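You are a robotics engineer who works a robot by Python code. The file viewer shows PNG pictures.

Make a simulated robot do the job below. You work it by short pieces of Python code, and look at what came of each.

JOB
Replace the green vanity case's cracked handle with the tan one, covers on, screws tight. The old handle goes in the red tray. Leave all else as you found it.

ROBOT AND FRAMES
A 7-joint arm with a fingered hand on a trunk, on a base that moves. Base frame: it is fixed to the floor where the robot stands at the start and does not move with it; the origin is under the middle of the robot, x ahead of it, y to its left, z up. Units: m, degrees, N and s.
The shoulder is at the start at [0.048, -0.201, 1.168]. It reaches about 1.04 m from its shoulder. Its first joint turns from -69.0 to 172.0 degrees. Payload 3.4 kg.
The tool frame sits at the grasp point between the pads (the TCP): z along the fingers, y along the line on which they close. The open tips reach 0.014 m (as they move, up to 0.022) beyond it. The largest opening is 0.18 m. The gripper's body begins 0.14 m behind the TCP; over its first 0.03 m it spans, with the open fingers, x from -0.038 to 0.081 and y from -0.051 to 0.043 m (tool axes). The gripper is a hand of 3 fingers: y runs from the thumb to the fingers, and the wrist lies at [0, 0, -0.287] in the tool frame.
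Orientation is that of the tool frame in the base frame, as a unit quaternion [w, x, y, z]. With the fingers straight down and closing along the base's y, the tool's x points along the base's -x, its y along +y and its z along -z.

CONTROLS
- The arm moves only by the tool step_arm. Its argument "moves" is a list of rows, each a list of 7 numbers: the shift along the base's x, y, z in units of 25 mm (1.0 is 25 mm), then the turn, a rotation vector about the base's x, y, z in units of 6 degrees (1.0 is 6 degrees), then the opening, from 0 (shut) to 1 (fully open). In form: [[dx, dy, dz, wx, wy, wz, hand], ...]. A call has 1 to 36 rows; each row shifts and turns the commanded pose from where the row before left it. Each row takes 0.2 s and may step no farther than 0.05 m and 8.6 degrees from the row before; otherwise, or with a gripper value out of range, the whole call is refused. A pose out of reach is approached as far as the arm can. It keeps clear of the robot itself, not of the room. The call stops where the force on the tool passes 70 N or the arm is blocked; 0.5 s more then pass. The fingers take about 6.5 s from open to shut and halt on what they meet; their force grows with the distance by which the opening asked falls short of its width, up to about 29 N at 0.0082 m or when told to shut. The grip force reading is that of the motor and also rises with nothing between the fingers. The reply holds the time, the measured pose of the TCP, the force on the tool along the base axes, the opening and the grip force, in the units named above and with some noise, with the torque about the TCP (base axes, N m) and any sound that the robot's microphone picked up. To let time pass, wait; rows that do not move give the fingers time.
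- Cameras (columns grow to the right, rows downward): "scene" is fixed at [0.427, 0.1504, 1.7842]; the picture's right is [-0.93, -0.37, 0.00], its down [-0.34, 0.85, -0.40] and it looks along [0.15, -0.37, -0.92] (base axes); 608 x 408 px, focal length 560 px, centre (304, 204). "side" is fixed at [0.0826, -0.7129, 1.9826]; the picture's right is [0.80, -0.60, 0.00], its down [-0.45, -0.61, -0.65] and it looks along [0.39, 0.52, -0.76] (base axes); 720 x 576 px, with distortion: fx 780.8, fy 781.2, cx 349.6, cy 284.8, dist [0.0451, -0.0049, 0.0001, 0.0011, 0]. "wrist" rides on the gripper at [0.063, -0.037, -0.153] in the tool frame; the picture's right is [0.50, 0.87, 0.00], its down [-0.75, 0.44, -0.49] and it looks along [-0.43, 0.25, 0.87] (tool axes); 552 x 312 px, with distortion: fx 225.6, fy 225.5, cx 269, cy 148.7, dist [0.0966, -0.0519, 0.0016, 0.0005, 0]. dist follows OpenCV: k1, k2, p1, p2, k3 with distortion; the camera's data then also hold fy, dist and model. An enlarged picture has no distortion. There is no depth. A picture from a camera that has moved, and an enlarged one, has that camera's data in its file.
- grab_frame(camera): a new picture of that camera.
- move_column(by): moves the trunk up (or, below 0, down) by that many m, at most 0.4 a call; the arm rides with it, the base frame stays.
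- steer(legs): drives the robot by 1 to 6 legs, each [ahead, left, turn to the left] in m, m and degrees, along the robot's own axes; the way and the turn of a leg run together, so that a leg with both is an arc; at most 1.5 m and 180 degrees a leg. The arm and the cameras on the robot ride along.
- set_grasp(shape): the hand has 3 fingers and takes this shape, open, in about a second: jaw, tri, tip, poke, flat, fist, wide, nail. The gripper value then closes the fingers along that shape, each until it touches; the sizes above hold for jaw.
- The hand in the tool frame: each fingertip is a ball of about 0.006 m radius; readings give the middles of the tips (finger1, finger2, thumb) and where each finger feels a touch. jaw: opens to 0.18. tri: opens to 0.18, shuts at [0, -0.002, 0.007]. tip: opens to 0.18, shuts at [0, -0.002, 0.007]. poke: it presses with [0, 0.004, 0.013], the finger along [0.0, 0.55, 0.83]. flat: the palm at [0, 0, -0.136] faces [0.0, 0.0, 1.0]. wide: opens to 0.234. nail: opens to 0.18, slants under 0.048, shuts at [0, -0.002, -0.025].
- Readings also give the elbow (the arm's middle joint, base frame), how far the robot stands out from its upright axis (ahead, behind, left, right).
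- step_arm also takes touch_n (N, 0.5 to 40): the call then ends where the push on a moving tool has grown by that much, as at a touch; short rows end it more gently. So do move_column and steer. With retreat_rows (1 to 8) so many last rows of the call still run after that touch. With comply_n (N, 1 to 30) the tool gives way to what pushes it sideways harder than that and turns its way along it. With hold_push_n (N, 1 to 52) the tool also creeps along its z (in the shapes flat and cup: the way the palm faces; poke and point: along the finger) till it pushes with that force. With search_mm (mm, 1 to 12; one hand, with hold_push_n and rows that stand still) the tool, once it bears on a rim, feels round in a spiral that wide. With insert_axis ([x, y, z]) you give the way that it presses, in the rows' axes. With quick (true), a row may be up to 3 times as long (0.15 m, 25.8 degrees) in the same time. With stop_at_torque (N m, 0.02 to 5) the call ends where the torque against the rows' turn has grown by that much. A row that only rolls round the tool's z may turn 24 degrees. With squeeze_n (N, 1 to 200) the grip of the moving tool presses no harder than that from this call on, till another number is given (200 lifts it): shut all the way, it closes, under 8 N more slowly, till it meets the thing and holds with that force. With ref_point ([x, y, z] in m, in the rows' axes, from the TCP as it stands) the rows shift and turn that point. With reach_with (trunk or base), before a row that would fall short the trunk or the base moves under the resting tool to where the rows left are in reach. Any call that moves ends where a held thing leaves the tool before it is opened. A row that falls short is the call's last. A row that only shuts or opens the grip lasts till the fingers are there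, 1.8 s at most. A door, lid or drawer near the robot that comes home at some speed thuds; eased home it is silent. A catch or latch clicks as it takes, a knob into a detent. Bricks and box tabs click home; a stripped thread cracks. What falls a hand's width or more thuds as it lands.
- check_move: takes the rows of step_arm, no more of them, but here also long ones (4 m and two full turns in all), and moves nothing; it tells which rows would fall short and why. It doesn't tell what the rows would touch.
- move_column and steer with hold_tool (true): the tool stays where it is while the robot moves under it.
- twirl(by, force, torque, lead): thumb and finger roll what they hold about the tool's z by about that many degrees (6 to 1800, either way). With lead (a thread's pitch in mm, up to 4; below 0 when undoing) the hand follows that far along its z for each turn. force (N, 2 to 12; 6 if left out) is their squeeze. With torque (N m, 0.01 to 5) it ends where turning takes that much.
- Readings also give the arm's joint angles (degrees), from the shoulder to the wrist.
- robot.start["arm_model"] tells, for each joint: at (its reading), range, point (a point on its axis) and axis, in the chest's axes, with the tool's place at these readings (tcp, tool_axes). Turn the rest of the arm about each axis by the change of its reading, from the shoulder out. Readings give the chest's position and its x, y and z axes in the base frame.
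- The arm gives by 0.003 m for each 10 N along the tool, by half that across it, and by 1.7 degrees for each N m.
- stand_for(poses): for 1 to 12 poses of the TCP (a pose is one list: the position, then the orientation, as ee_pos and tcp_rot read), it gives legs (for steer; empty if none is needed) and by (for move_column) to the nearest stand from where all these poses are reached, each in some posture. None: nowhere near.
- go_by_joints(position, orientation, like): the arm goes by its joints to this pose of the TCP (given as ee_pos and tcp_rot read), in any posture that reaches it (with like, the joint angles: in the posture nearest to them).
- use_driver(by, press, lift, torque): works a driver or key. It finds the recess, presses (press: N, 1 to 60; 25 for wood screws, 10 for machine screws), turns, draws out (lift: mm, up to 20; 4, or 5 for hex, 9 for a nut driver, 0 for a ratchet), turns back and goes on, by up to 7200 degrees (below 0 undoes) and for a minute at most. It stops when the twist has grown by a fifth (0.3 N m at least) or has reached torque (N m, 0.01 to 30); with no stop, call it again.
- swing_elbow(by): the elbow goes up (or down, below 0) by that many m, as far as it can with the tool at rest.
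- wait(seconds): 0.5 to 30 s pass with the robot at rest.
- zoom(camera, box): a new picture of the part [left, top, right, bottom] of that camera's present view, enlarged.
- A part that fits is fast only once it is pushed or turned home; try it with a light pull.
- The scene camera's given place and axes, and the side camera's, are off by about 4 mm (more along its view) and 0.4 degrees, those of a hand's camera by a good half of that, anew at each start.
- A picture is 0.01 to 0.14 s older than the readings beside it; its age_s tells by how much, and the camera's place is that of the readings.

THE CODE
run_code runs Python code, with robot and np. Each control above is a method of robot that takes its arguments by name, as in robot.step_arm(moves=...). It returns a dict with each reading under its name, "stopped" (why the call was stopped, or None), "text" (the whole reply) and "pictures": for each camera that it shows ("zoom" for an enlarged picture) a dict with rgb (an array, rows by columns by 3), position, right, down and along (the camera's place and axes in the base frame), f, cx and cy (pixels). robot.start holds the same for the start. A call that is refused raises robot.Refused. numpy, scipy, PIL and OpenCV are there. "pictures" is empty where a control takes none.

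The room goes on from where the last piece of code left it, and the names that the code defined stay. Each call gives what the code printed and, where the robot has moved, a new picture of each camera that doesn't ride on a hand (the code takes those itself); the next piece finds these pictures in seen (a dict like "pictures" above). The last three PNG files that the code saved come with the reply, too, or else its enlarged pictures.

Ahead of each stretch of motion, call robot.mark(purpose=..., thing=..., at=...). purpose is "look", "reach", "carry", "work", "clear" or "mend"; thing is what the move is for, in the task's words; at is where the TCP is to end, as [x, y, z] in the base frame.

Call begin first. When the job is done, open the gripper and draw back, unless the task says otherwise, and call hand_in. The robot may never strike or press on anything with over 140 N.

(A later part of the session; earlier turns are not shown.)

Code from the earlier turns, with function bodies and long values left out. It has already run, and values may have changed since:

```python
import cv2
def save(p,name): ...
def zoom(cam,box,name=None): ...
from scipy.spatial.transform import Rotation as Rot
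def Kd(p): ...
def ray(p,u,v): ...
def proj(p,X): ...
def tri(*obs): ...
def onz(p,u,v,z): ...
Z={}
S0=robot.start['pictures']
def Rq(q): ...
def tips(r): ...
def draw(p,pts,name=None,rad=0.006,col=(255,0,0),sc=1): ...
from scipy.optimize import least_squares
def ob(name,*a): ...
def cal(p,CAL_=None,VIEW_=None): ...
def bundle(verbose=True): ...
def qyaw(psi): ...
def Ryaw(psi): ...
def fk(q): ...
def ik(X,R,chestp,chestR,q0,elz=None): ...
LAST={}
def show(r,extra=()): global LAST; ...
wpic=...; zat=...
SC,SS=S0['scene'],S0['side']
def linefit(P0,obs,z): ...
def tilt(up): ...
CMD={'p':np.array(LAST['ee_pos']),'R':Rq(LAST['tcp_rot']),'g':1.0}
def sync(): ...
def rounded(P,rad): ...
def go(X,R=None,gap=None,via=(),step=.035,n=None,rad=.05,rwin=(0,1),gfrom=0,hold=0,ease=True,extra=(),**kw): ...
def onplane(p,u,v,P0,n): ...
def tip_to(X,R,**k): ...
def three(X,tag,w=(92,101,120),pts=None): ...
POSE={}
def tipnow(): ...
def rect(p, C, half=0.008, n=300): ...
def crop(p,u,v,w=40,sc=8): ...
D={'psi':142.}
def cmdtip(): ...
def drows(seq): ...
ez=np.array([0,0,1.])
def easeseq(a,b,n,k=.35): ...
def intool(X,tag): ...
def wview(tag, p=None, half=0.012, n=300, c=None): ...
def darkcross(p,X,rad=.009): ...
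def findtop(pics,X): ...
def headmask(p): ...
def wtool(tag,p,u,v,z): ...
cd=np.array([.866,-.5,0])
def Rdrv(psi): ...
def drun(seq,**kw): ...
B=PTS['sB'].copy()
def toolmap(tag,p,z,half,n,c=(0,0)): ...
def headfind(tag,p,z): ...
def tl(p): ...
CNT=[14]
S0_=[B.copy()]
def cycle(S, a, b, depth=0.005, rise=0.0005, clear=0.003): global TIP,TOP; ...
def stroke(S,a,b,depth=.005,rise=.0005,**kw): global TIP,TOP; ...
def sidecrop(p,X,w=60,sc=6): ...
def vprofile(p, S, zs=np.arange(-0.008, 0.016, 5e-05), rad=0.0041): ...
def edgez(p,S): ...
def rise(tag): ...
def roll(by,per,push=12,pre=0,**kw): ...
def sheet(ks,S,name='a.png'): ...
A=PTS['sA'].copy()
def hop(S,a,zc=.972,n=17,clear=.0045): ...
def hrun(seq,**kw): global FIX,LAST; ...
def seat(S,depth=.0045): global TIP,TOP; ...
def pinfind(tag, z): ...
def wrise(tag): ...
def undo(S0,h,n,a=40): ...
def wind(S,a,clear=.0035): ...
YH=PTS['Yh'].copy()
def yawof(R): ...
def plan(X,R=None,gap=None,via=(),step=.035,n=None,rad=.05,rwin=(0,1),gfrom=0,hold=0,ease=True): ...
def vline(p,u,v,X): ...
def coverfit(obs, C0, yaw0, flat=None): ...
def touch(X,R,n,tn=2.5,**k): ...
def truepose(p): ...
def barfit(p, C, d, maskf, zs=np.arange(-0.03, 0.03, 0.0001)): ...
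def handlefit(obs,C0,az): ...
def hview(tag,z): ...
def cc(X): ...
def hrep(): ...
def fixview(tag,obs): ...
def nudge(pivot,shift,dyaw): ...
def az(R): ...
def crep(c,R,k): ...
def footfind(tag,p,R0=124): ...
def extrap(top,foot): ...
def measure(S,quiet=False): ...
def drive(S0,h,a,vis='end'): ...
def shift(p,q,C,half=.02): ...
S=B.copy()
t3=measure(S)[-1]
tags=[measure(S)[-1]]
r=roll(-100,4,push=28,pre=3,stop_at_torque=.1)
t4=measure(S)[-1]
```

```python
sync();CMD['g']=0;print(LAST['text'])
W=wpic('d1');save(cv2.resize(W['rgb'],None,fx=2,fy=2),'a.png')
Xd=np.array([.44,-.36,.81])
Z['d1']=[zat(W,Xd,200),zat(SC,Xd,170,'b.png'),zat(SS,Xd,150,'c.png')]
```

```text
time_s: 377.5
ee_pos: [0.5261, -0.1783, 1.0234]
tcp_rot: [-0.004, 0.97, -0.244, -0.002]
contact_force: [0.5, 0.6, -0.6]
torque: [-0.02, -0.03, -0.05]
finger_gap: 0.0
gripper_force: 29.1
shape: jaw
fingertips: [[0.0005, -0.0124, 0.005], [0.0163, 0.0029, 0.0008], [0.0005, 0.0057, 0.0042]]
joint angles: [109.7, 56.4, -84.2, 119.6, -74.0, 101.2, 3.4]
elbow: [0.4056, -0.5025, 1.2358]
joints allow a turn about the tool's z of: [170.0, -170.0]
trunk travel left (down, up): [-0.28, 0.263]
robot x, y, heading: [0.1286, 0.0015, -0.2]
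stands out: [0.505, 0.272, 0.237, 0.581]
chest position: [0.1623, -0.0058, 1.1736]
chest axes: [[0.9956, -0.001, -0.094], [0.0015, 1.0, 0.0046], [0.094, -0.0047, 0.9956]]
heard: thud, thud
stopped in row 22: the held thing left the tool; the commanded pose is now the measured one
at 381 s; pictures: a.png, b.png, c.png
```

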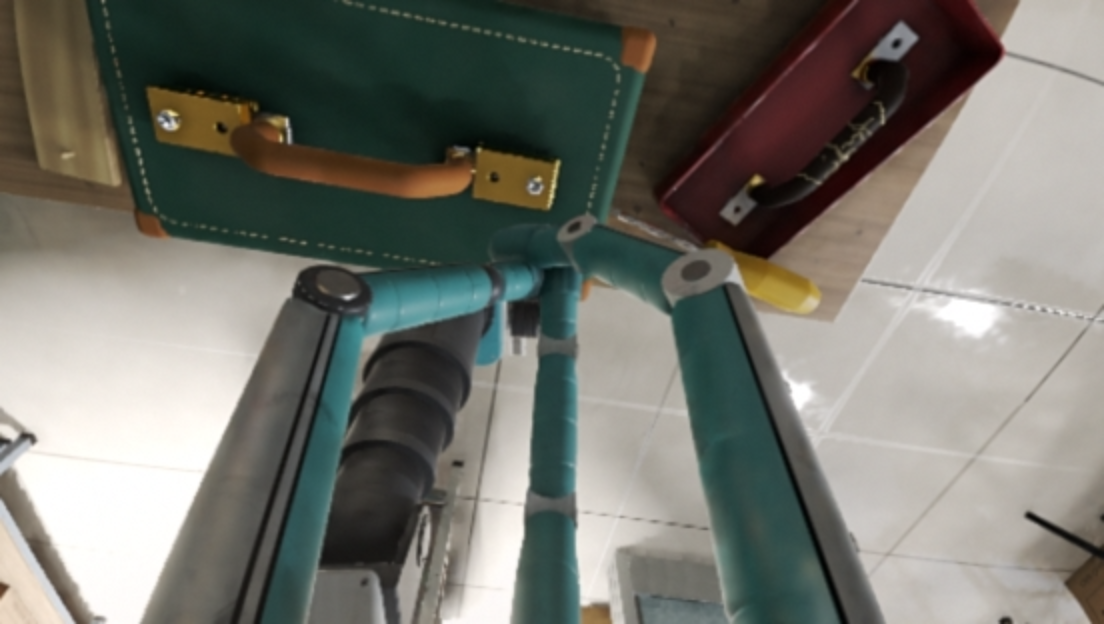

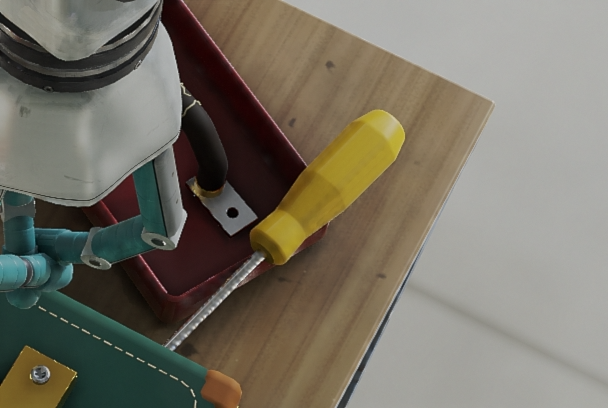

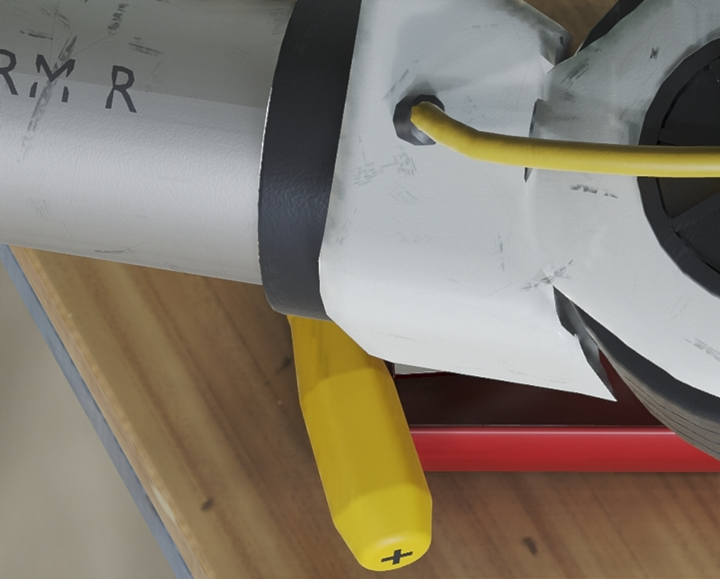

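```python
save(Z['d1'][0],'a.png')
Z['d1']+=[zat(W,np.array([.46,-.26,.79]),92,'b.png'),zat(SC,np.array([.42,-.38,.83]),101,'c.png')]
```

```text
at 384 s; pictures: a.png, b.png, c.png
```

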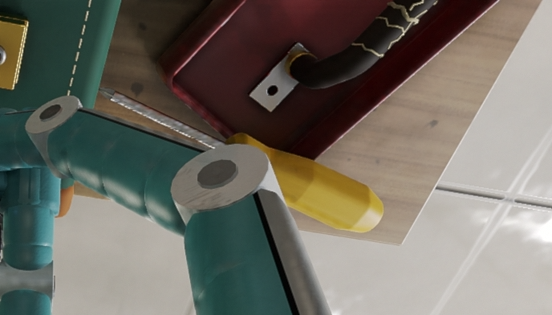

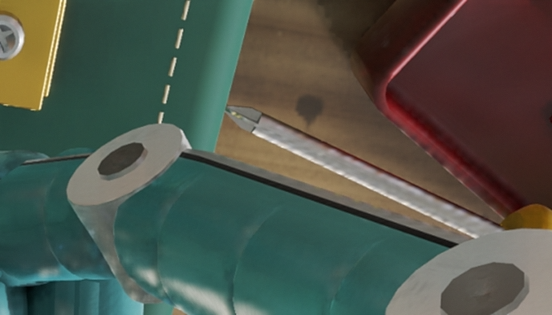

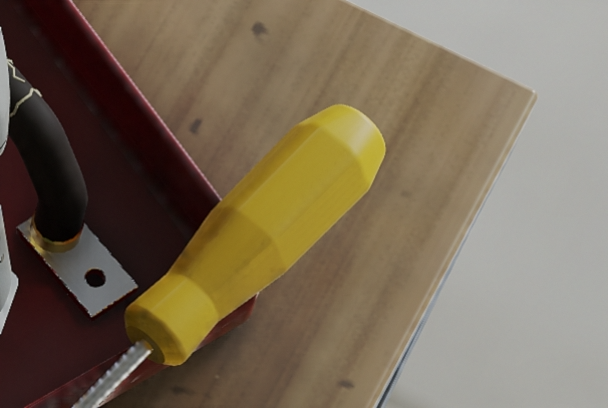

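```python
_,c1,s1,w2,c2=Z['d1']
def axisfit(tops,tipsobs,lines,T0,d0):
    def pose(x):
        d=np.array([np.cos(x[3])*np.cos(x[4]),np.sin(x[3])*np.cos(x[4]),np.sin(x[4])]);return x[:3],d
    def f(x):
        T,d=pose(x);res=[proj(cal(p),T)[0]-[u,v] for p,u,v in tops]+[(proj(cal(p),T+d*.1915)[0]-[u,v])*.5 for p,u,v in tipsobs]
        for p,u,v in lines:
            a,b=proj(cal(p),[T,T+d*.19]);e=(b-a)/np.linalg.norm(b-a);w=np.array([u,v])-a;res.append([e[0]*w[1]-e[1]*w[0]])
        return np.concatenate(res)
    s=least_squares(f,np.r_[T0,d0],x_scale=[1e-3]*3+[1e-2]*2);print(s.fun.round(1),np.degrees(s.x[3:]));return pose(s.x)
Td,dd=axisfit([(s1,397,556)],[(w2,223,107)],[(c2,143,350),(c2,88,404),(c2,340,151),(c2,252,238),(c1,171,346),(w2,470,230),(s1,347,382)],[.4,-.43,.84],[1.25,-.28])
print(Td,dd,Td+dd*.1915)
s2=zat(SS,Td,120);s3=zat(SC,Td+dd*.05,101)
draw(cal(s2),[Td+dd*k for k in (0,.03,.06,.1)],'a.png',rad=.001);draw(cal(s3),[Td+dd*k for k in (0,.03,.06,.102)],'b.png',rad=.001)
# end-on view of the cross
e1=np.cross(dd,ez);e1/=np.linalg.norm(e1);e2=np.cross(e1,dd)
g=np.linspace(-.02,.02,400);ga,gb=np.meshgrid(g,-g);Xs=Td+ga[...,None]*e1+gb[...,None]*e2
uv=proj(cal(s2),Xs.reshape(-1,3)).reshape(400,400,2).astype(np.float32);save(cv2.remap(s2['rgb'],uv[...,0],uv[...,1],cv2.INTER_CUBIC),'c.png')
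```

```text
[-0.4 -0.2  0.   1.1 -1.2  0.1 -1.8 -0.2 -0.2 -1.2  3.7] [67.1297 -4.3822]
[ 0.41   -0.4132  0.8361] [ 0.3875  0.9187 -0.0764] [ 0.4842 -0.2373  0.8215]
at 386 s; pictures: a.png, b.png, c.png
```

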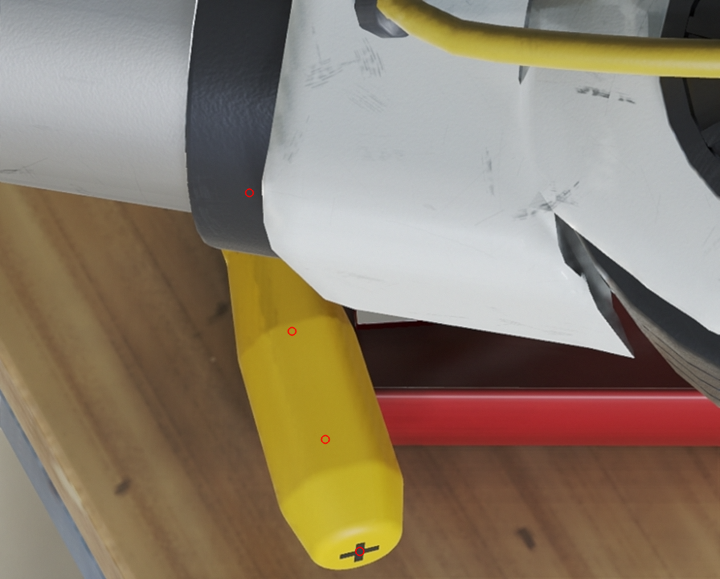

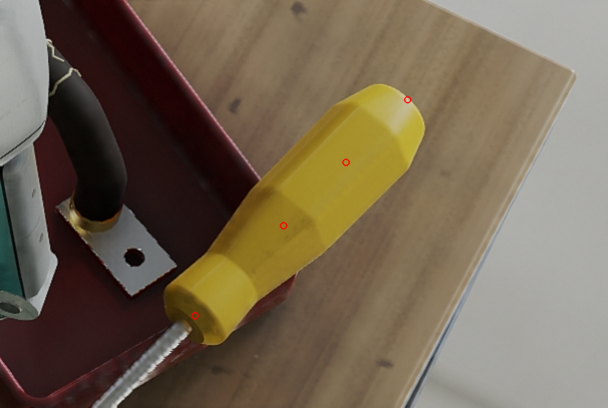

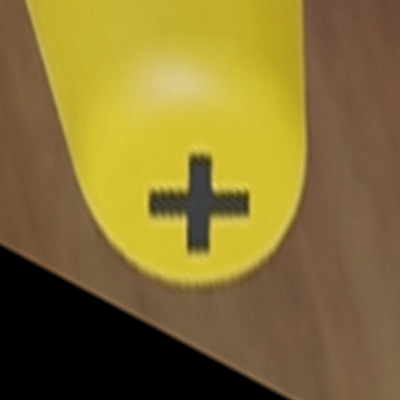

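```python
def plan(X,R=None,gap=None,via=(),step=.035,n=None,rad=.05,rwin=(0,1),gfrom=0,hold=0,ease=True):
    R=CMD['R'] if R is None else R;g=CMD['g'] if gap is None else gap/.18
    P=rounded([CMD['p']]+[np.array(v,float) for v in via]+[np.array(X,float)],rad)
    L=np.r_[0,np.cumsum(np.linalg.norm(np.diff(P,axis=0),axis=1))]
    upright=min(-R.apply(ez)[2],-CMD['R'].apply(ez)[2])>.9
    y0,y1=yawof(CMD['R']),yawof(R);t0=(CMD['R']*Ryaw(y0).inv()).as_rotvec();t1=(R*Ryaw(y1).inv()).as_rotvec();rv=(R*CMD['R'].inv()).as_rotvec()
    for N in range(n or 1,200):
        t=np.linspace(0,1,N+1);s=t-0.6*np.sin(2*np.pi*t)/(2*np.pi) if ease else t
        pts=np.stack([np.interp(s*L[-1],L,P[:,i]) for i in range(3)],1);a=np.clip((t-rwin[0])/(rwin[1]-rwin[0]),0,1)
        Rs=[Rot.from_rotvec(t0+(t1-t0)*f)*Ryaw(y0+(y1-y0)*f) if upright else Rot.from_rotvec(rv*f)*CMD['R'] for f in a]
        d=np.diff(pts,axis=0);w=np.degrees([(b*a_.inv()).as_rotvec() for a_,b in zip(Rs[:-1],Rs[1:])])
        if np.linalg.norm(d,axis=1).max()<=step+1e-9 and np.linalg.norm(w,axis=1).max()<=8.4: break
    rows=[[float(x) for x in np.r_[d[i]/.025,w[i]/6,g if t[i+1]>=gfrom else CMD['g']]] for i in range(N)]+[[0,0,0,0,0,0,float(g)]]*hold
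    return rows,np.array(X,float),R,g
yv=-e2;xv=np.cross(yv,dd);RD=Rot.from_matrix(np.stack([xv,yv,dd],1))
GD=Td+dd*.020;PD=Td-dd*.035+ez*.004
rows,*_=plan(PD,RD,gap=.05,via=[np.r_[(Td-dd*.07)[:2],.97]],rad=.08,rwin=(0,.8))
print(len(rows),robot.check_move(moves=rows+[list((GD-PD)/.025)+[0,0,0,.25]])['text'])
cp=np.array(LAST['chest position']);cR=np.array(LAST['chest axes']).T
print(ik(GD,RD,cp,cR,np.array(LAST['joint angles'])))
print('rim',tri((cal(s3),299,265),(cal(S0['side']),388.5,547)))
for R_,nm in [(.031,'open'),(.017,'shut')]:
    tp_=GD+RD.apply([.866*R_,.5*R_,.007]);a_=onz(cal(s3),130,0,.815);b_=onz(cal(s3),262,180,.815);e_=(b_-a_)/np.linalg.norm(b_-a_)
    print(nm,tp_,np.cross(e_,tp_-a_)[2])
```

```text
20 every row is in reach
fingertips at the last pose, as now bent (base frame): [[0.421, -0.39, 0.846], [0.432, -0.4, 0.832], [0.419, -0.391, 0.828]]
(array([  24.1083,   97.1443,  -96.4276,   94.4883,   20.5127,   83.4416, -167.4528]), np.float64(2.7045577284255806e-06), array([ 0.171 , -0.5857,  1.1874]))
rim (array([ 0.4233, -0.36  ,  0.8047]), array([0.0011, 0.0011]))
open [ 0.4448 -0.3999  0.8186] 0.015827926136550714
shut [ 0.4338 -0.3947  0.8255] 0.01843863652394273
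at 388 s; pictures: scene, side
```

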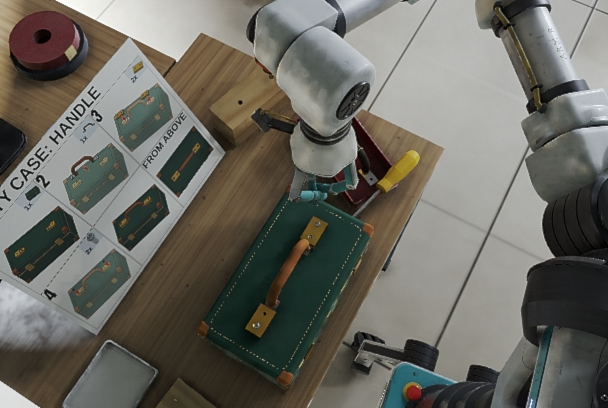

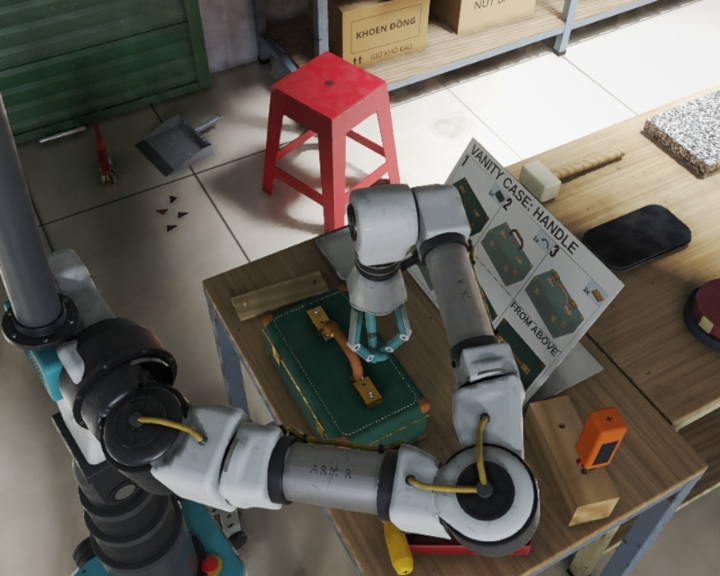

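```python
robot.mark(purpose='mend',thing='pick up the dropped yellow screwdriver',at=[float(x) for x in GD])
r=go(PD,RD,gap=.05,via=[np.r_[(Td-dd*.07)[:2],.97]],rad=.08,rwin=(0,.8),extra=['fingertips','joint angles','elbow'])
W=wpic('d2');POSE['d2']=truepose(W);draw(cal(W),list(tips(LAST))+[Td],'a.png',sc=2,rad=.004)
Z['d2']=[zat(W,Td,150),zat(SC,Td,150),zat(SS,Td,120)]
draw(cal(Z['d2'][0]),[Td+dd*k for k in (0,.03,.06,.102,.19)],'b.png',rad=.001);draw(cal(Z['d2'][1]),list(tips(LAST))+[Td+dd*k for k in (0,.03,.06,.102)],'c.png',rad=.001);
```

```text
t 393.0 pos [0.3963, -0.4467, 0.8429] psi/tilt [178.3 -22.9  85.1] F [1.0, 0.2, 0.4] T [0.01, -0.02, 0.0] gap 0.0498 gf 0.1 stopped None
  fingertips [[0.0269, 0.0159, 0.0074], [-0.0276, 0.0159, 0.0076], [0.0005, -0.0324, 0.0069]]
  joint angles [141.2, 135.1, -146.1, 77.2, -37.9, 100.3, -115.3]
  elbow [0.0191, -0.4867, 0.9696]
  * joints allow a turn about the tool's z of [280.0, -70.0]
  rows 20 err mm [-0.1 -1.4  0.1] deg [-0.19 -0.11 -0.06]
at 393 s; pictures: scene, side, a.png, b.png, c.png
```

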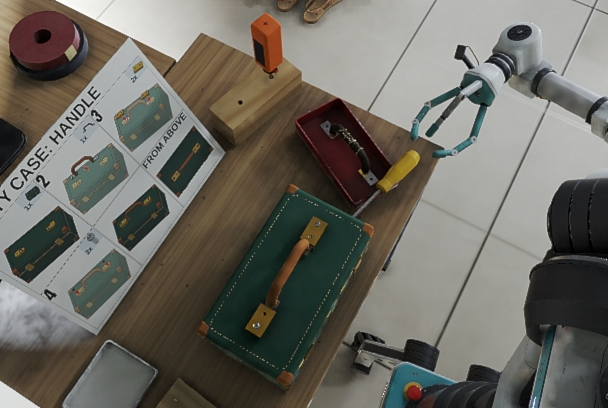

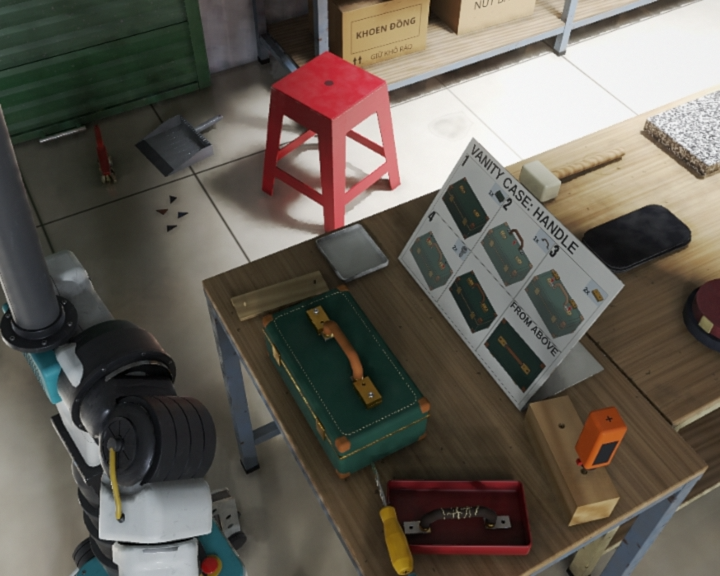

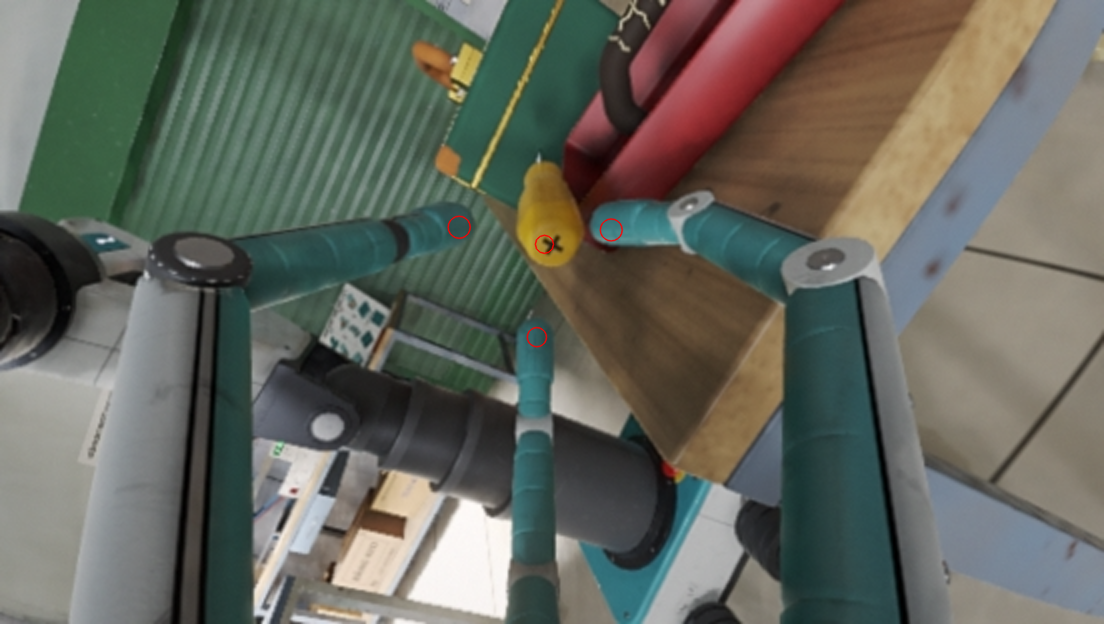

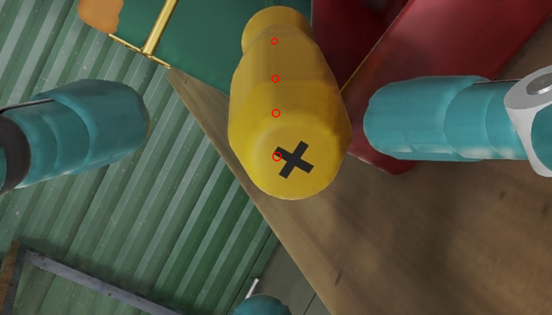

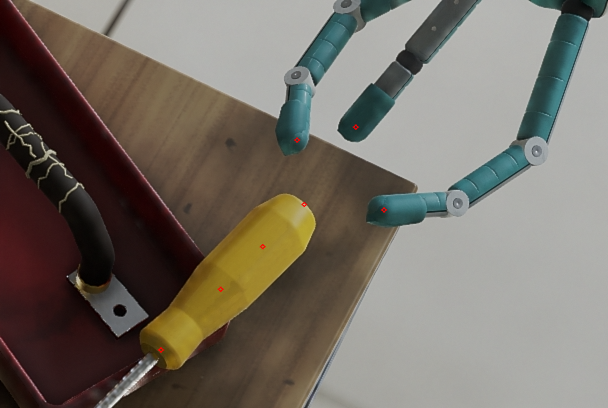

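```python
Z['d2']+=[zat(SS,Td+dd*.1,160,'a.png'),zat(W,Td+dd*.1,110,'b.png')]
```

```text
at 393 s; pictures: a.png, b.png
```

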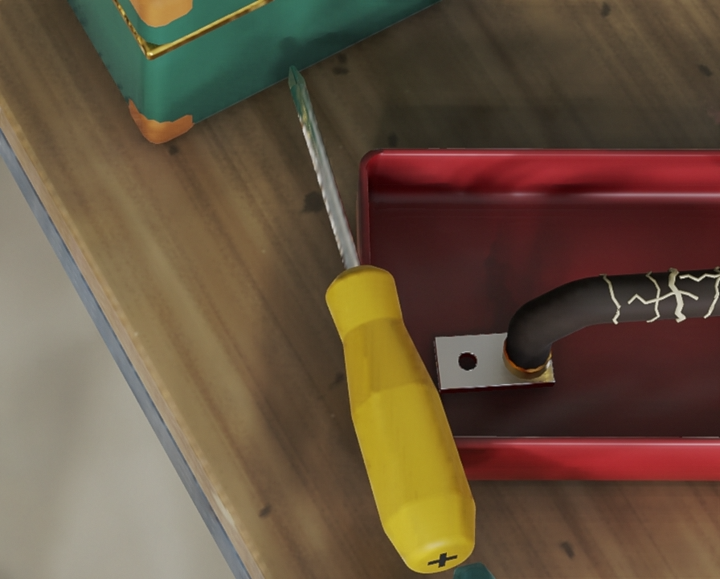

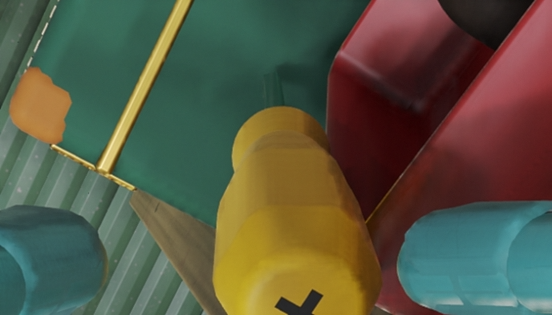

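```python
wa,ca,sa,sb,wb=Z['d2']
Td,dd=axisfit([(sb,442.5,560),(wa,293.5,160)],[(w2,223,107),(sb,293,66),(wb,271,68)],[(c2,143,350),(c2,88,404),(c2,340,151),(c2,252,238),(c1,171,346),(sb,351,266),(wb,276,106)],Td,[1.17,-.08]);print(Td,dd)
e1=np.cross(dd,ez);e1/=np.linalg.norm(e1);e2=np.cross(e1,dd);RD=Rot.from_matrix(np.stack([np.cross(-e2,dd),-e2,dd],1))
GD=Td+dd*.022+e2*.001
r=go(GD,RD,gap=.042,via=[Td-dd*.02+e2*.001],rad=.01,n=7,rwin=(0,.5))
W=wpic('d3');Z['d3']=[zat(W,Td+dd*.03,200,'a.png')]
assert np.linalg.norm(r['contact_force'])<3 and not r.get('touch')
r=go(GD,RD,gap=0,n=1,hold=2,squeeze_n=200,extra=['fingertips'])
W=wpic('d4');Z['d4']=[zat(W,Td+dd*.03,200,'b.png'),zat(SS,Td+dd*.08,170,'c.png')]
```

```text
[-0.6  0.7 -0.3  0.8 -1.8  0.2 -0.7 -0.7  0.3  3.5 -1.5 -0.7 -0.6  0.3 -1.1 -1.5  0.5] [67.1666 -2.7028]
[ 0.4108 -0.4124  0.8316] [ 0.3876  0.9206 -0.0472]
t 394.7 pos [0.4199, -0.3926, 0.8324] psi/tilt [178.7 -23.   86.8] F [-0.6, -0.2, 0.1] T [0.01, 0.01, 0.03] gap 0.0424 gf 0.1 stopped None
  * joints allow a turn about the tool's z of [280.0, -60.0]
  rows 7 err mm [ 0.5 -0.5  0.8] deg [-0.16  0.14 -0.19]
t 396.4 pos [0.42, -0.3926, 0.8321] psi/tilt [178.7 -23.   86.8] F [0.0, 1.0, -0.1] T [-0.04, -0.02, -0.01] gap 0.0254 gf 28.8 stopped None
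  fingertips [[0.0168, 0.0094, 0.0072], [-0.014, 0.0088, 0.006], [0.0001, -0.0136, 0.0053]]
  * mean force [-0.1, -0.06, -0.01]
  * touch [[0.0145, 0.0074, 0.0074], [-0.012, 0.008, 0.0059], [0.0001, -0.0116, 0.0051]]
  * joints allow a turn about the tool's z of [280.0, -60.0]
  rows 3 err mm [ 0.6 -0.5  0.5] deg [-0.16  0.14 -0.19]
at 396 s; pictures: scene, side, a.png, b.png, c.png
```

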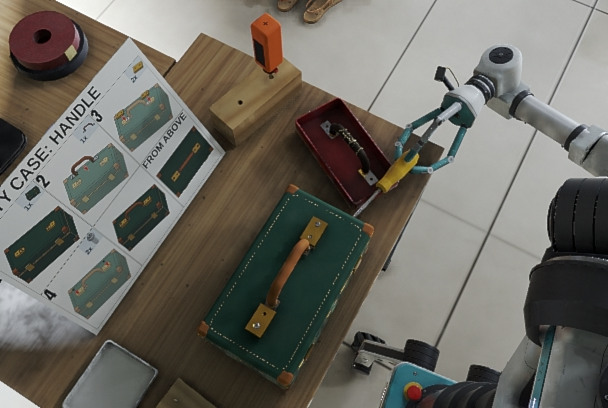

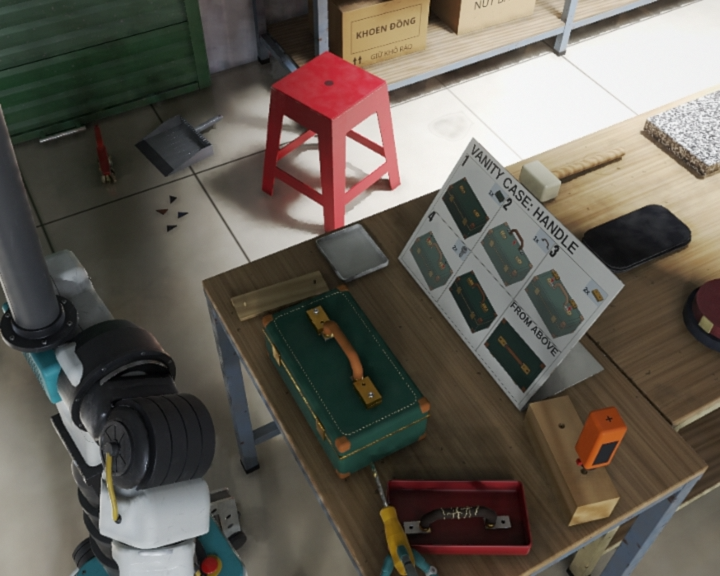

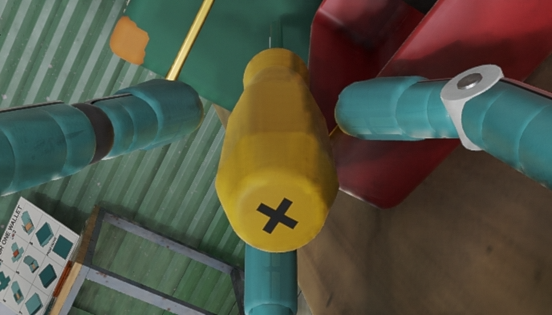

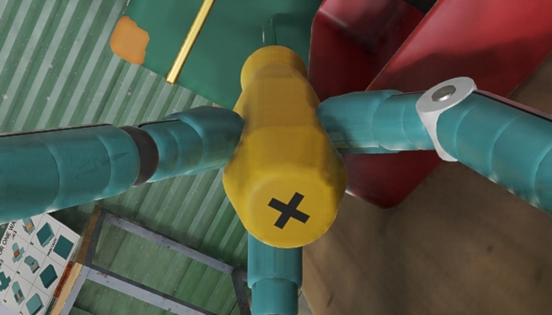

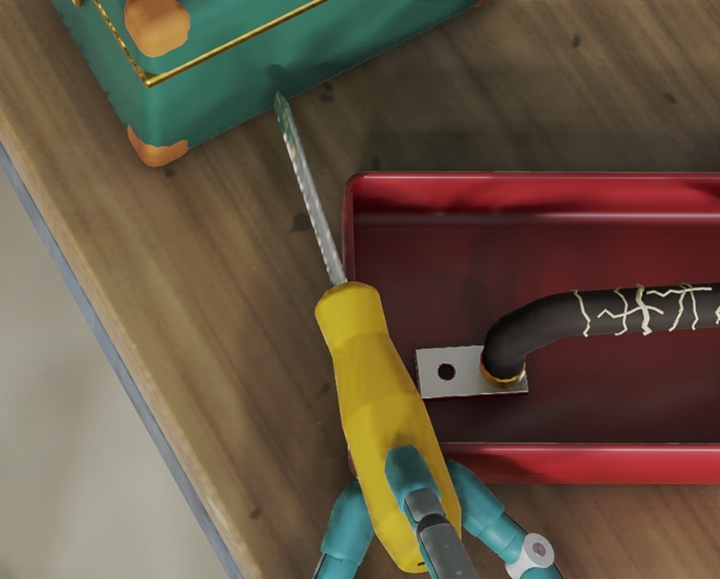

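```python
def tippath(rows,L=.17):
    p,R=CMD['p'].copy(),CMD['R'];out=[]
    for w_ in rows:
        p=p+np.array(w_[:3])*.025;R=Rot.from_rotvec(np.radians(np.array(w_[3:6])*6))*R;out.append(np.r_[p,p+R.apply([0,0,L])])
    return np.array(out)
HV=YH+ez*(.17+.018)
args=dict(via=[GD-dd*.012+ez*.26,np.r_[YH[:2]+[0,.005],1.10]],rad=.08,step=.04,rwin=(.2,.68),n=30)
rows,*_=plan(HV,Ryaw(135),**args)
print(len(rows),robot.check_move(moves=rows)['text']);print(tippath(rows)[::2].round(3))
```

```text
30 every row is in reach
fingertips at the last pose, as now bent (base frame): [[0.773, -0.402, 1.032], [0.752, -0.38, 1.033], [0.778, -0.373, 1.034]]
[[ 0.419 -0.392  0.84   0.485 -0.236  0.832]
 [ 0.419 -0.393  0.859  0.485 -0.237  0.851]
 [ 0.418 -0.394  0.884  0.484 -0.238  0.876]
 [ 0.418 -0.396  0.918  0.486 -0.242  0.893]
 [ 0.417 -0.398  0.963  0.487 -0.255  0.903]
 [ 0.416 -0.4    1.017  0.483 -0.273  0.925]
 [ 0.437 -0.401  1.074  0.495 -0.296  0.954]
 [ 0.498 -0.397  1.094  0.545 -0.318  0.951]
 [ 0.564 -0.393  1.095  0.596 -0.342  0.936]
 [ 0.626 -0.388  1.097  0.639 -0.367  0.929]
 [ 0.68  -0.385  1.098  0.68  -0.385  0.928]
 [ 0.724 -0.382  1.097  0.724 -0.382  0.927]
 [ 0.757 -0.38   1.088  0.757 -0.38   0.918]
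 [ 0.768 -0.381  1.067  0.768 -0.381  0.897]
 [ 0.768 -0.383  1.048  0.768 -0.383  0.878]]
at 396 s; pictures: scene, side
```

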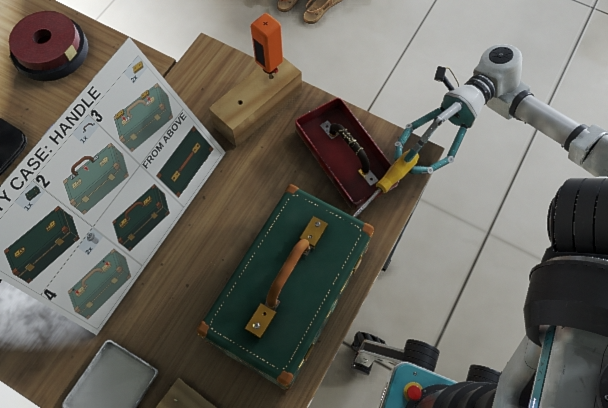

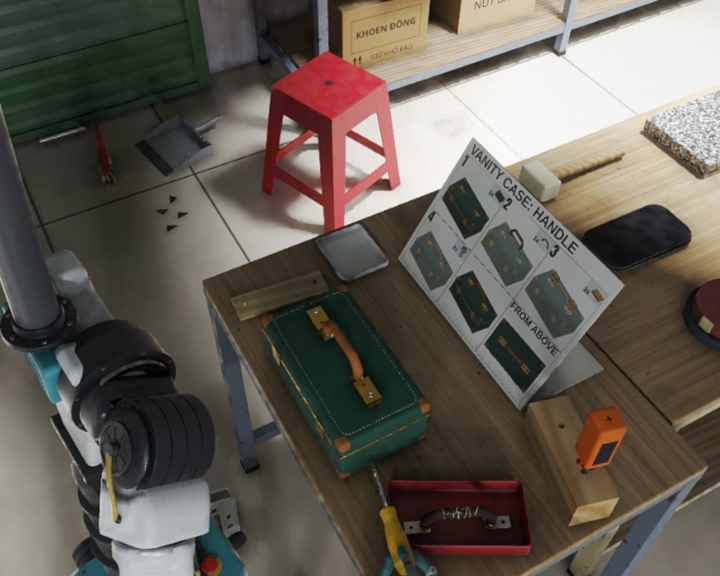

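```python
robot.mark(purpose='carry',thing='yellow screwdriver to the left screw',at=[float(A[0]),float(A[1]),1.09])
M1=np.array([.52,-.30,1.15])
args=dict(via=[GD-dd*.014+ez*.27],rad=.1,step=.035,rwin=(.2,1),n=18)
rows,*_=plan(M1,Ryaw(175),**args);print(tippath(rows)[::3].round(3))
r=go(M1,Ryaw(175),extra=['joint angles','fingertips'],**args)
DZ=.0105;LZ=.1595+DZ
rows,*_=plan(A+ez*(LZ+.014),Ryaw(310),via=[np.r_[A[:2],1.16]],rad=.04);print(len(rows),robot.check_move(moves=rows)['text'])
W=wpic('d5');POSE['d5']=truepose(W);Tp=POSE['d5'][0]-ez*.17
Z['d5']=[zat(W,Tp+ez*.1,170,'a.png'),zat(SC,Tp,101,'b.png'),zat(SS,Tp,120,'c.png')]
```

```text
[[ 0.419 -0.392  0.84   0.485 -0.236  0.832]
 [ 0.418 -0.394  0.879  0.484 -0.238  0.868]
 [ 0.417 -0.398  0.952  0.472 -0.249  0.891]
 [ 0.419 -0.399  1.05   0.461 -0.272  0.945]
 [ 0.458 -0.362  1.121  0.486 -0.269  0.981]
 [ 0.499 -0.321  1.14   0.512 -0.272  0.978]
 [ 0.52  -0.3    1.15   0.52  -0.3    0.98 ]]
t 400.8 pos [0.5205, -0.2995, 1.1488] psi/tilt [175.2  -0.2  -0.1] F [0.1, -0.5, -0.5] T [0.01, -0.01, 0.0] gap 0.0253 gf 28.9 stopped None
  joint angles [132.8, 67.2, -93.2, 107.8, -65.7, 114.9, -39.8]
  fingertips [[0.0168, 0.0094, 0.0072], [-0.0142, 0.0096, 0.0059], [0.0001, -0.0136, 0.0053]]
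  * touch [[0.0146, 0.0088, 0.0071], [-0.0117, 0.0081, 0.0058], [-0.0003, -0.0112, 0.005]]
  * joints allow a turn about the tool's z of [220.0, -130.0]
  rows 19 err mm [ 0.5  0.5 -1.2] deg [-0.12 -0.22  0.19]
17 every row is in reach
fingertips at the last pose, as now bent (base frame): [[0.55, 0.036, 1.088], [0.57, 0.013, 1.089], [0.543, 0.008, 1.09]]
at 401 s; pictures: scene, side, a.png, b.png, c.png
```

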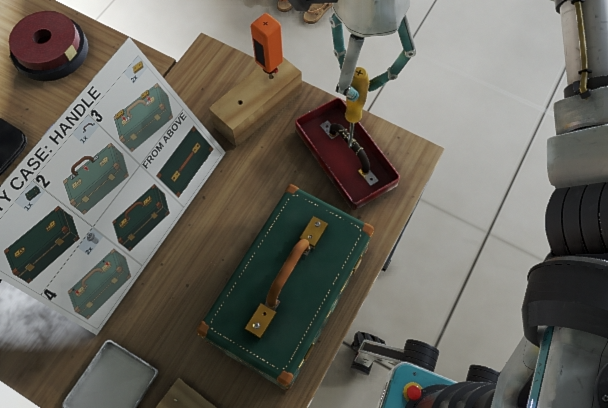

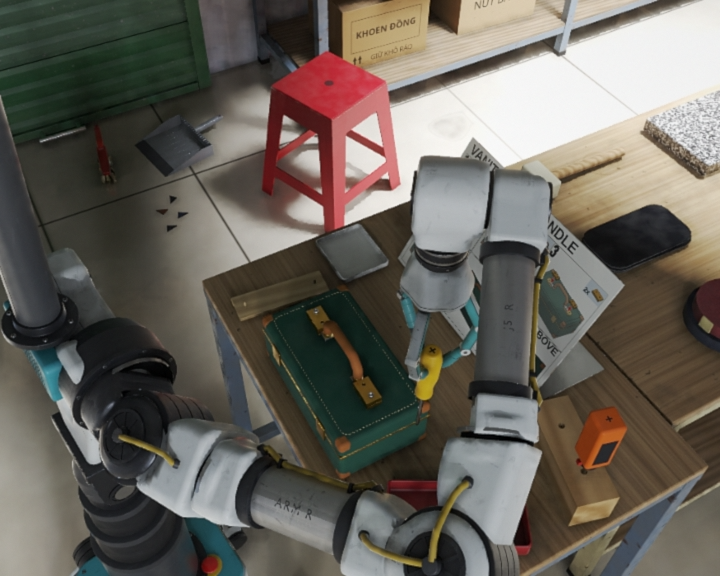

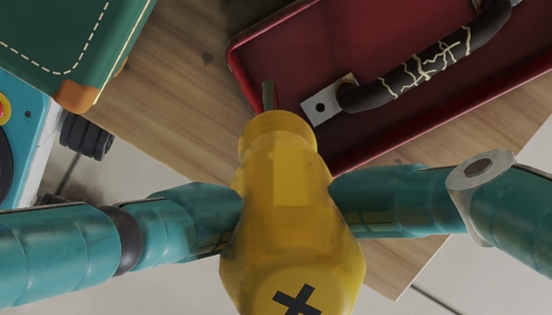

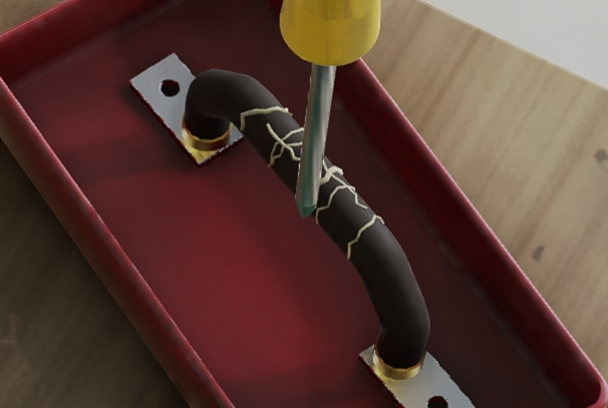

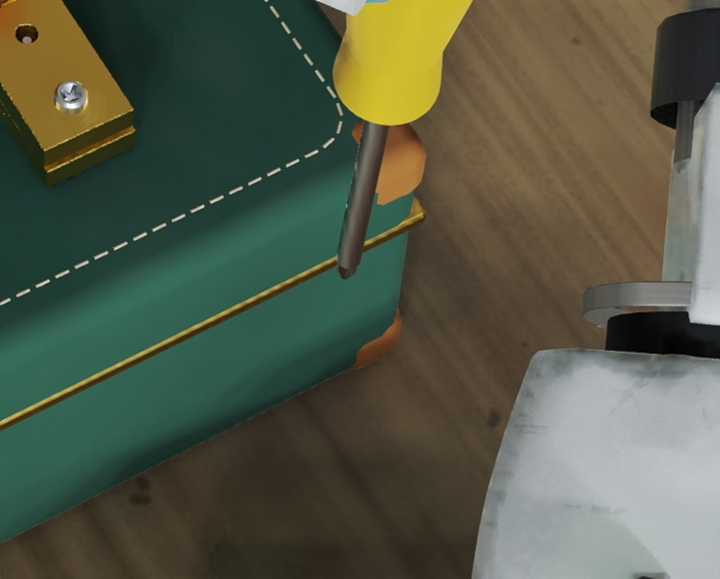

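```python
t,res=tri((cal(Z['d5'][1]),304.5,218),(cal(Z['d5'][2]),344.5,279));TIP=intool(t,'d5');print(TIP,res)
LZ=float(TIP[2]);DZ=LZ-.1595
def measure(S,quiet=False):
    CNT[0]+=1;tag='v%d'%CNT[0];W=wpic(tag);POSE[tag]=(np.array(LAST['ee_pos']),Rq(LAST['tcp_rot']));P_,R_=POSE[tag]
    p=zat(W,P_+R_.apply([0,0,.16+DZ]),92);pt=zat(W,P_+R_.apply([0,0,-.032+DZ]),120);Z[tag]=[p,pt,zat(SS,S0_[0],120)]
    tp=wtool('tool',tl(pt),*darkcross(tl(pt),np.array([0,.002,-.032+DZ])),-.032+DZ);ft,fs=footfind('tool',tl(p));t=extrap(tp,ft)+.001*cd
    h,hs=headfind('tool',tl(p),intool(S,tag)[2]+.001)
    err=R_.apply(np.r_[(h-t)[:2],0])
    if not quiet: print('  ',tag,'tip',(t[:2]*1e3).round(1),'top',(tp[:2]*1e3).round(1),'head-tip mm (base)',(err[:2]*1e3).round(1),'scores',round(hs,2),round(fs))
    return t,tp,err,hs,fs,tag
S=A+ez*.0034
r=go(S+ez*.007-Ryaw(310).apply(TIP),Ryaw(310),via=[np.r_[A[:2],1.175]],rad=.04,rwin=(.03,.97),extra=['joint angles'])
D['psi']=310;S0_[0]=A;E0=edgez(Z['sC'],A)
t,tp,err,hs,fs,tag=measure(S);print(rise(tag));save(Z[tag][0],'a.png');draw(cal(Z[tag][2]),[tipnow()],'b.png',rad=.0005);
```

```text
[-0.0027 -0.0045  0.1694] [0.0001 0.0001]
t 405.0 pos [0.5569, 0.021, 1.0926] psi/tilt [-50.1   0.1   0.2] F [-0.9, -0.3, -1.3] T [-0.02, -0.01, 0.01] gap 0.0251 gf 29.6 stopped None
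  joint angles [116.1, 23.1, -84.0, 98.8, -68.6, 100.5, -141.3]
  * touch [[0.0137, 0.0078, 0.0068], [-0.0109, 0.0063, 0.0061], [0.0, -0.0113, 0.0059]]
  * joints allow a turn about the tool's z of [350.0, -30.0]
  rows 18 err mm [ 1.3 -0.8  1.6] deg [ 0.15  0.06 -0.05]
   v80 tip [-2.  -0.2] top [2.  2.6] head-tip mm (base) [-4.5 -4.2] scores 0.8 64
0.003122864934543388
at 405 s; pictures: scene, side, a.png, b.png
```

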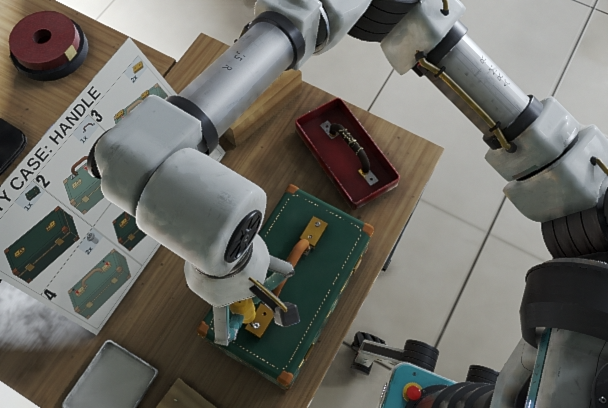

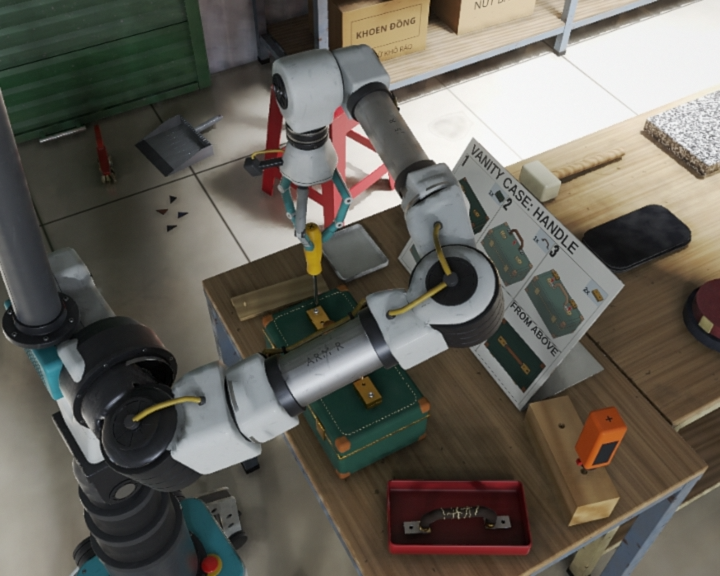

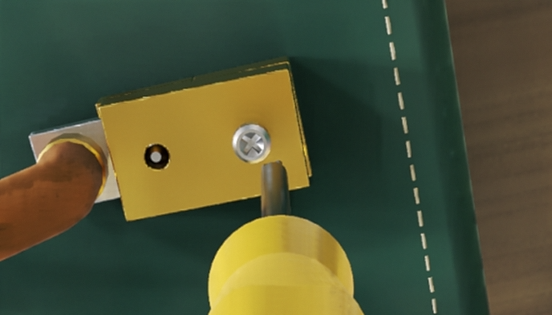

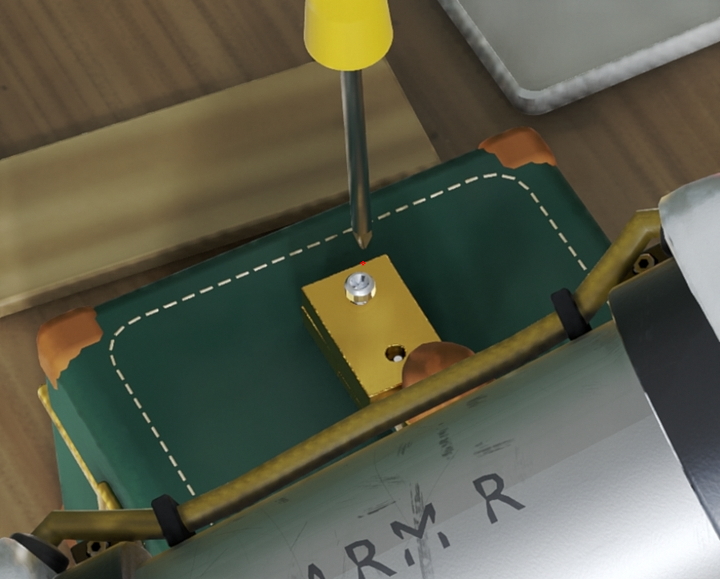

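```python
robot.mark(purpose='work',thing='left screw of the tan handle',at=[float(x) for x in (S+ez*(LZ-.004))])
t0=seat(S,depth=.004)
print('rise before',rise(t0))
t1=measure(S)[-1]
print('rise seated',rise(t1))
sheet([t0,t1],S)
```

```text
v81 tip [-2.1 -0.2] top [2.  2.6] head-tip mm (base) [-4.5 -4.2] scores 0.8 65
   seated F [-0.3, -0.2, -0.5]
rise before 0.003120648808401305
   v82 tip [-1.3 -0.8] top [1.9 2.6] head-tip mm (base) [-0.2 -0.1] scores 0.84 59
rise seated 0.0031275779486122767
at 407 s; pictures: scene, side, a.png
```

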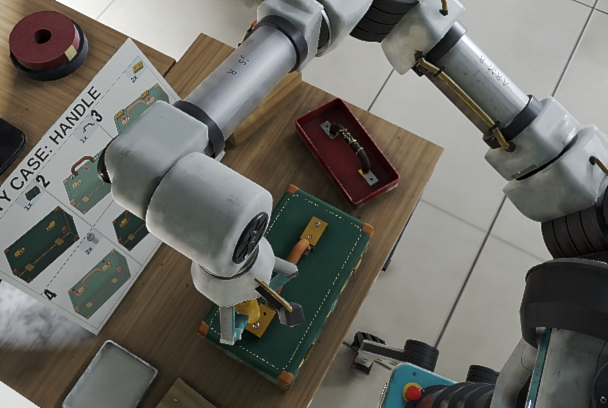

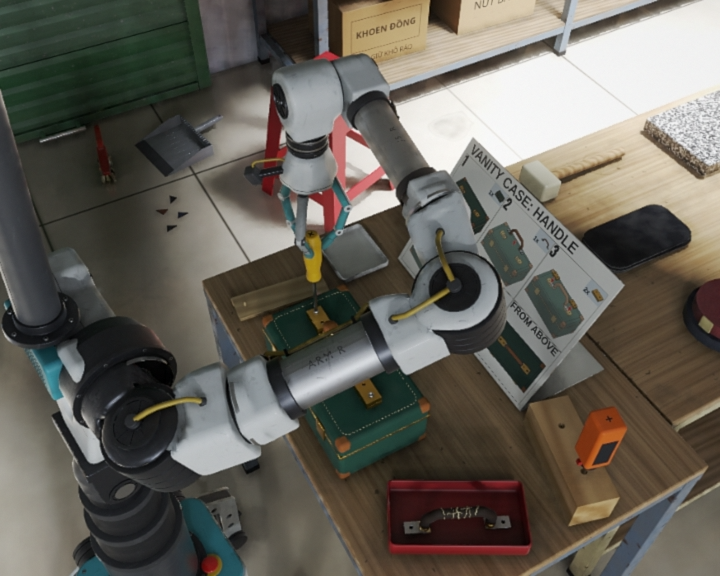

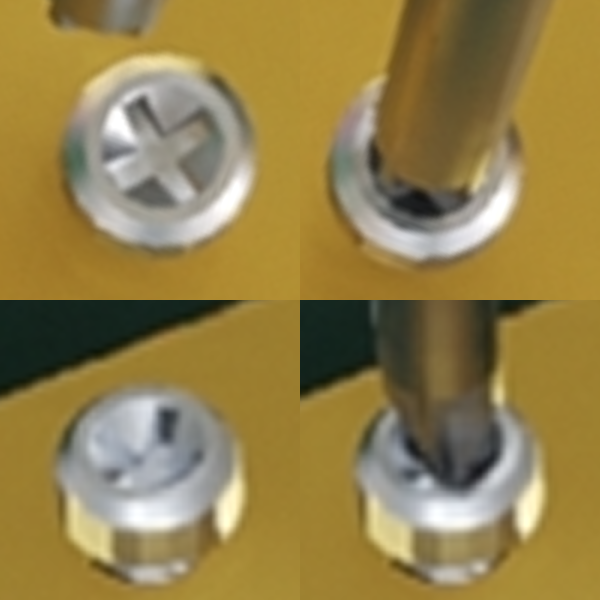

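```python
r=roll(-270,13.5,push=11,pre=1,stop_at_torque=.3)
if not r['stopped']:
    S=A+ez*.0027
    wind(S,310)
    t2=measure(S)[-1];print('rise',rise(t2));sheet([t0,t2],S)
```

```text
t 411.4 pos [0.554, 0.0179, 1.0791] psi/tilt [40.2  0.1  0.5] F [0.6, -0.1, 10.5] T [-0.06, 0.02, -0.03] gap 0.0253 gf 28.7 stopped None
    {}
   v83 tip [-2.2  2. ] top [2.2 2. ] head-tip mm (base) [-3.1 -0.2] scores 0.79 63
rise 0.002567968605613544
at 415 s; pictures: scene, side, a.png
```

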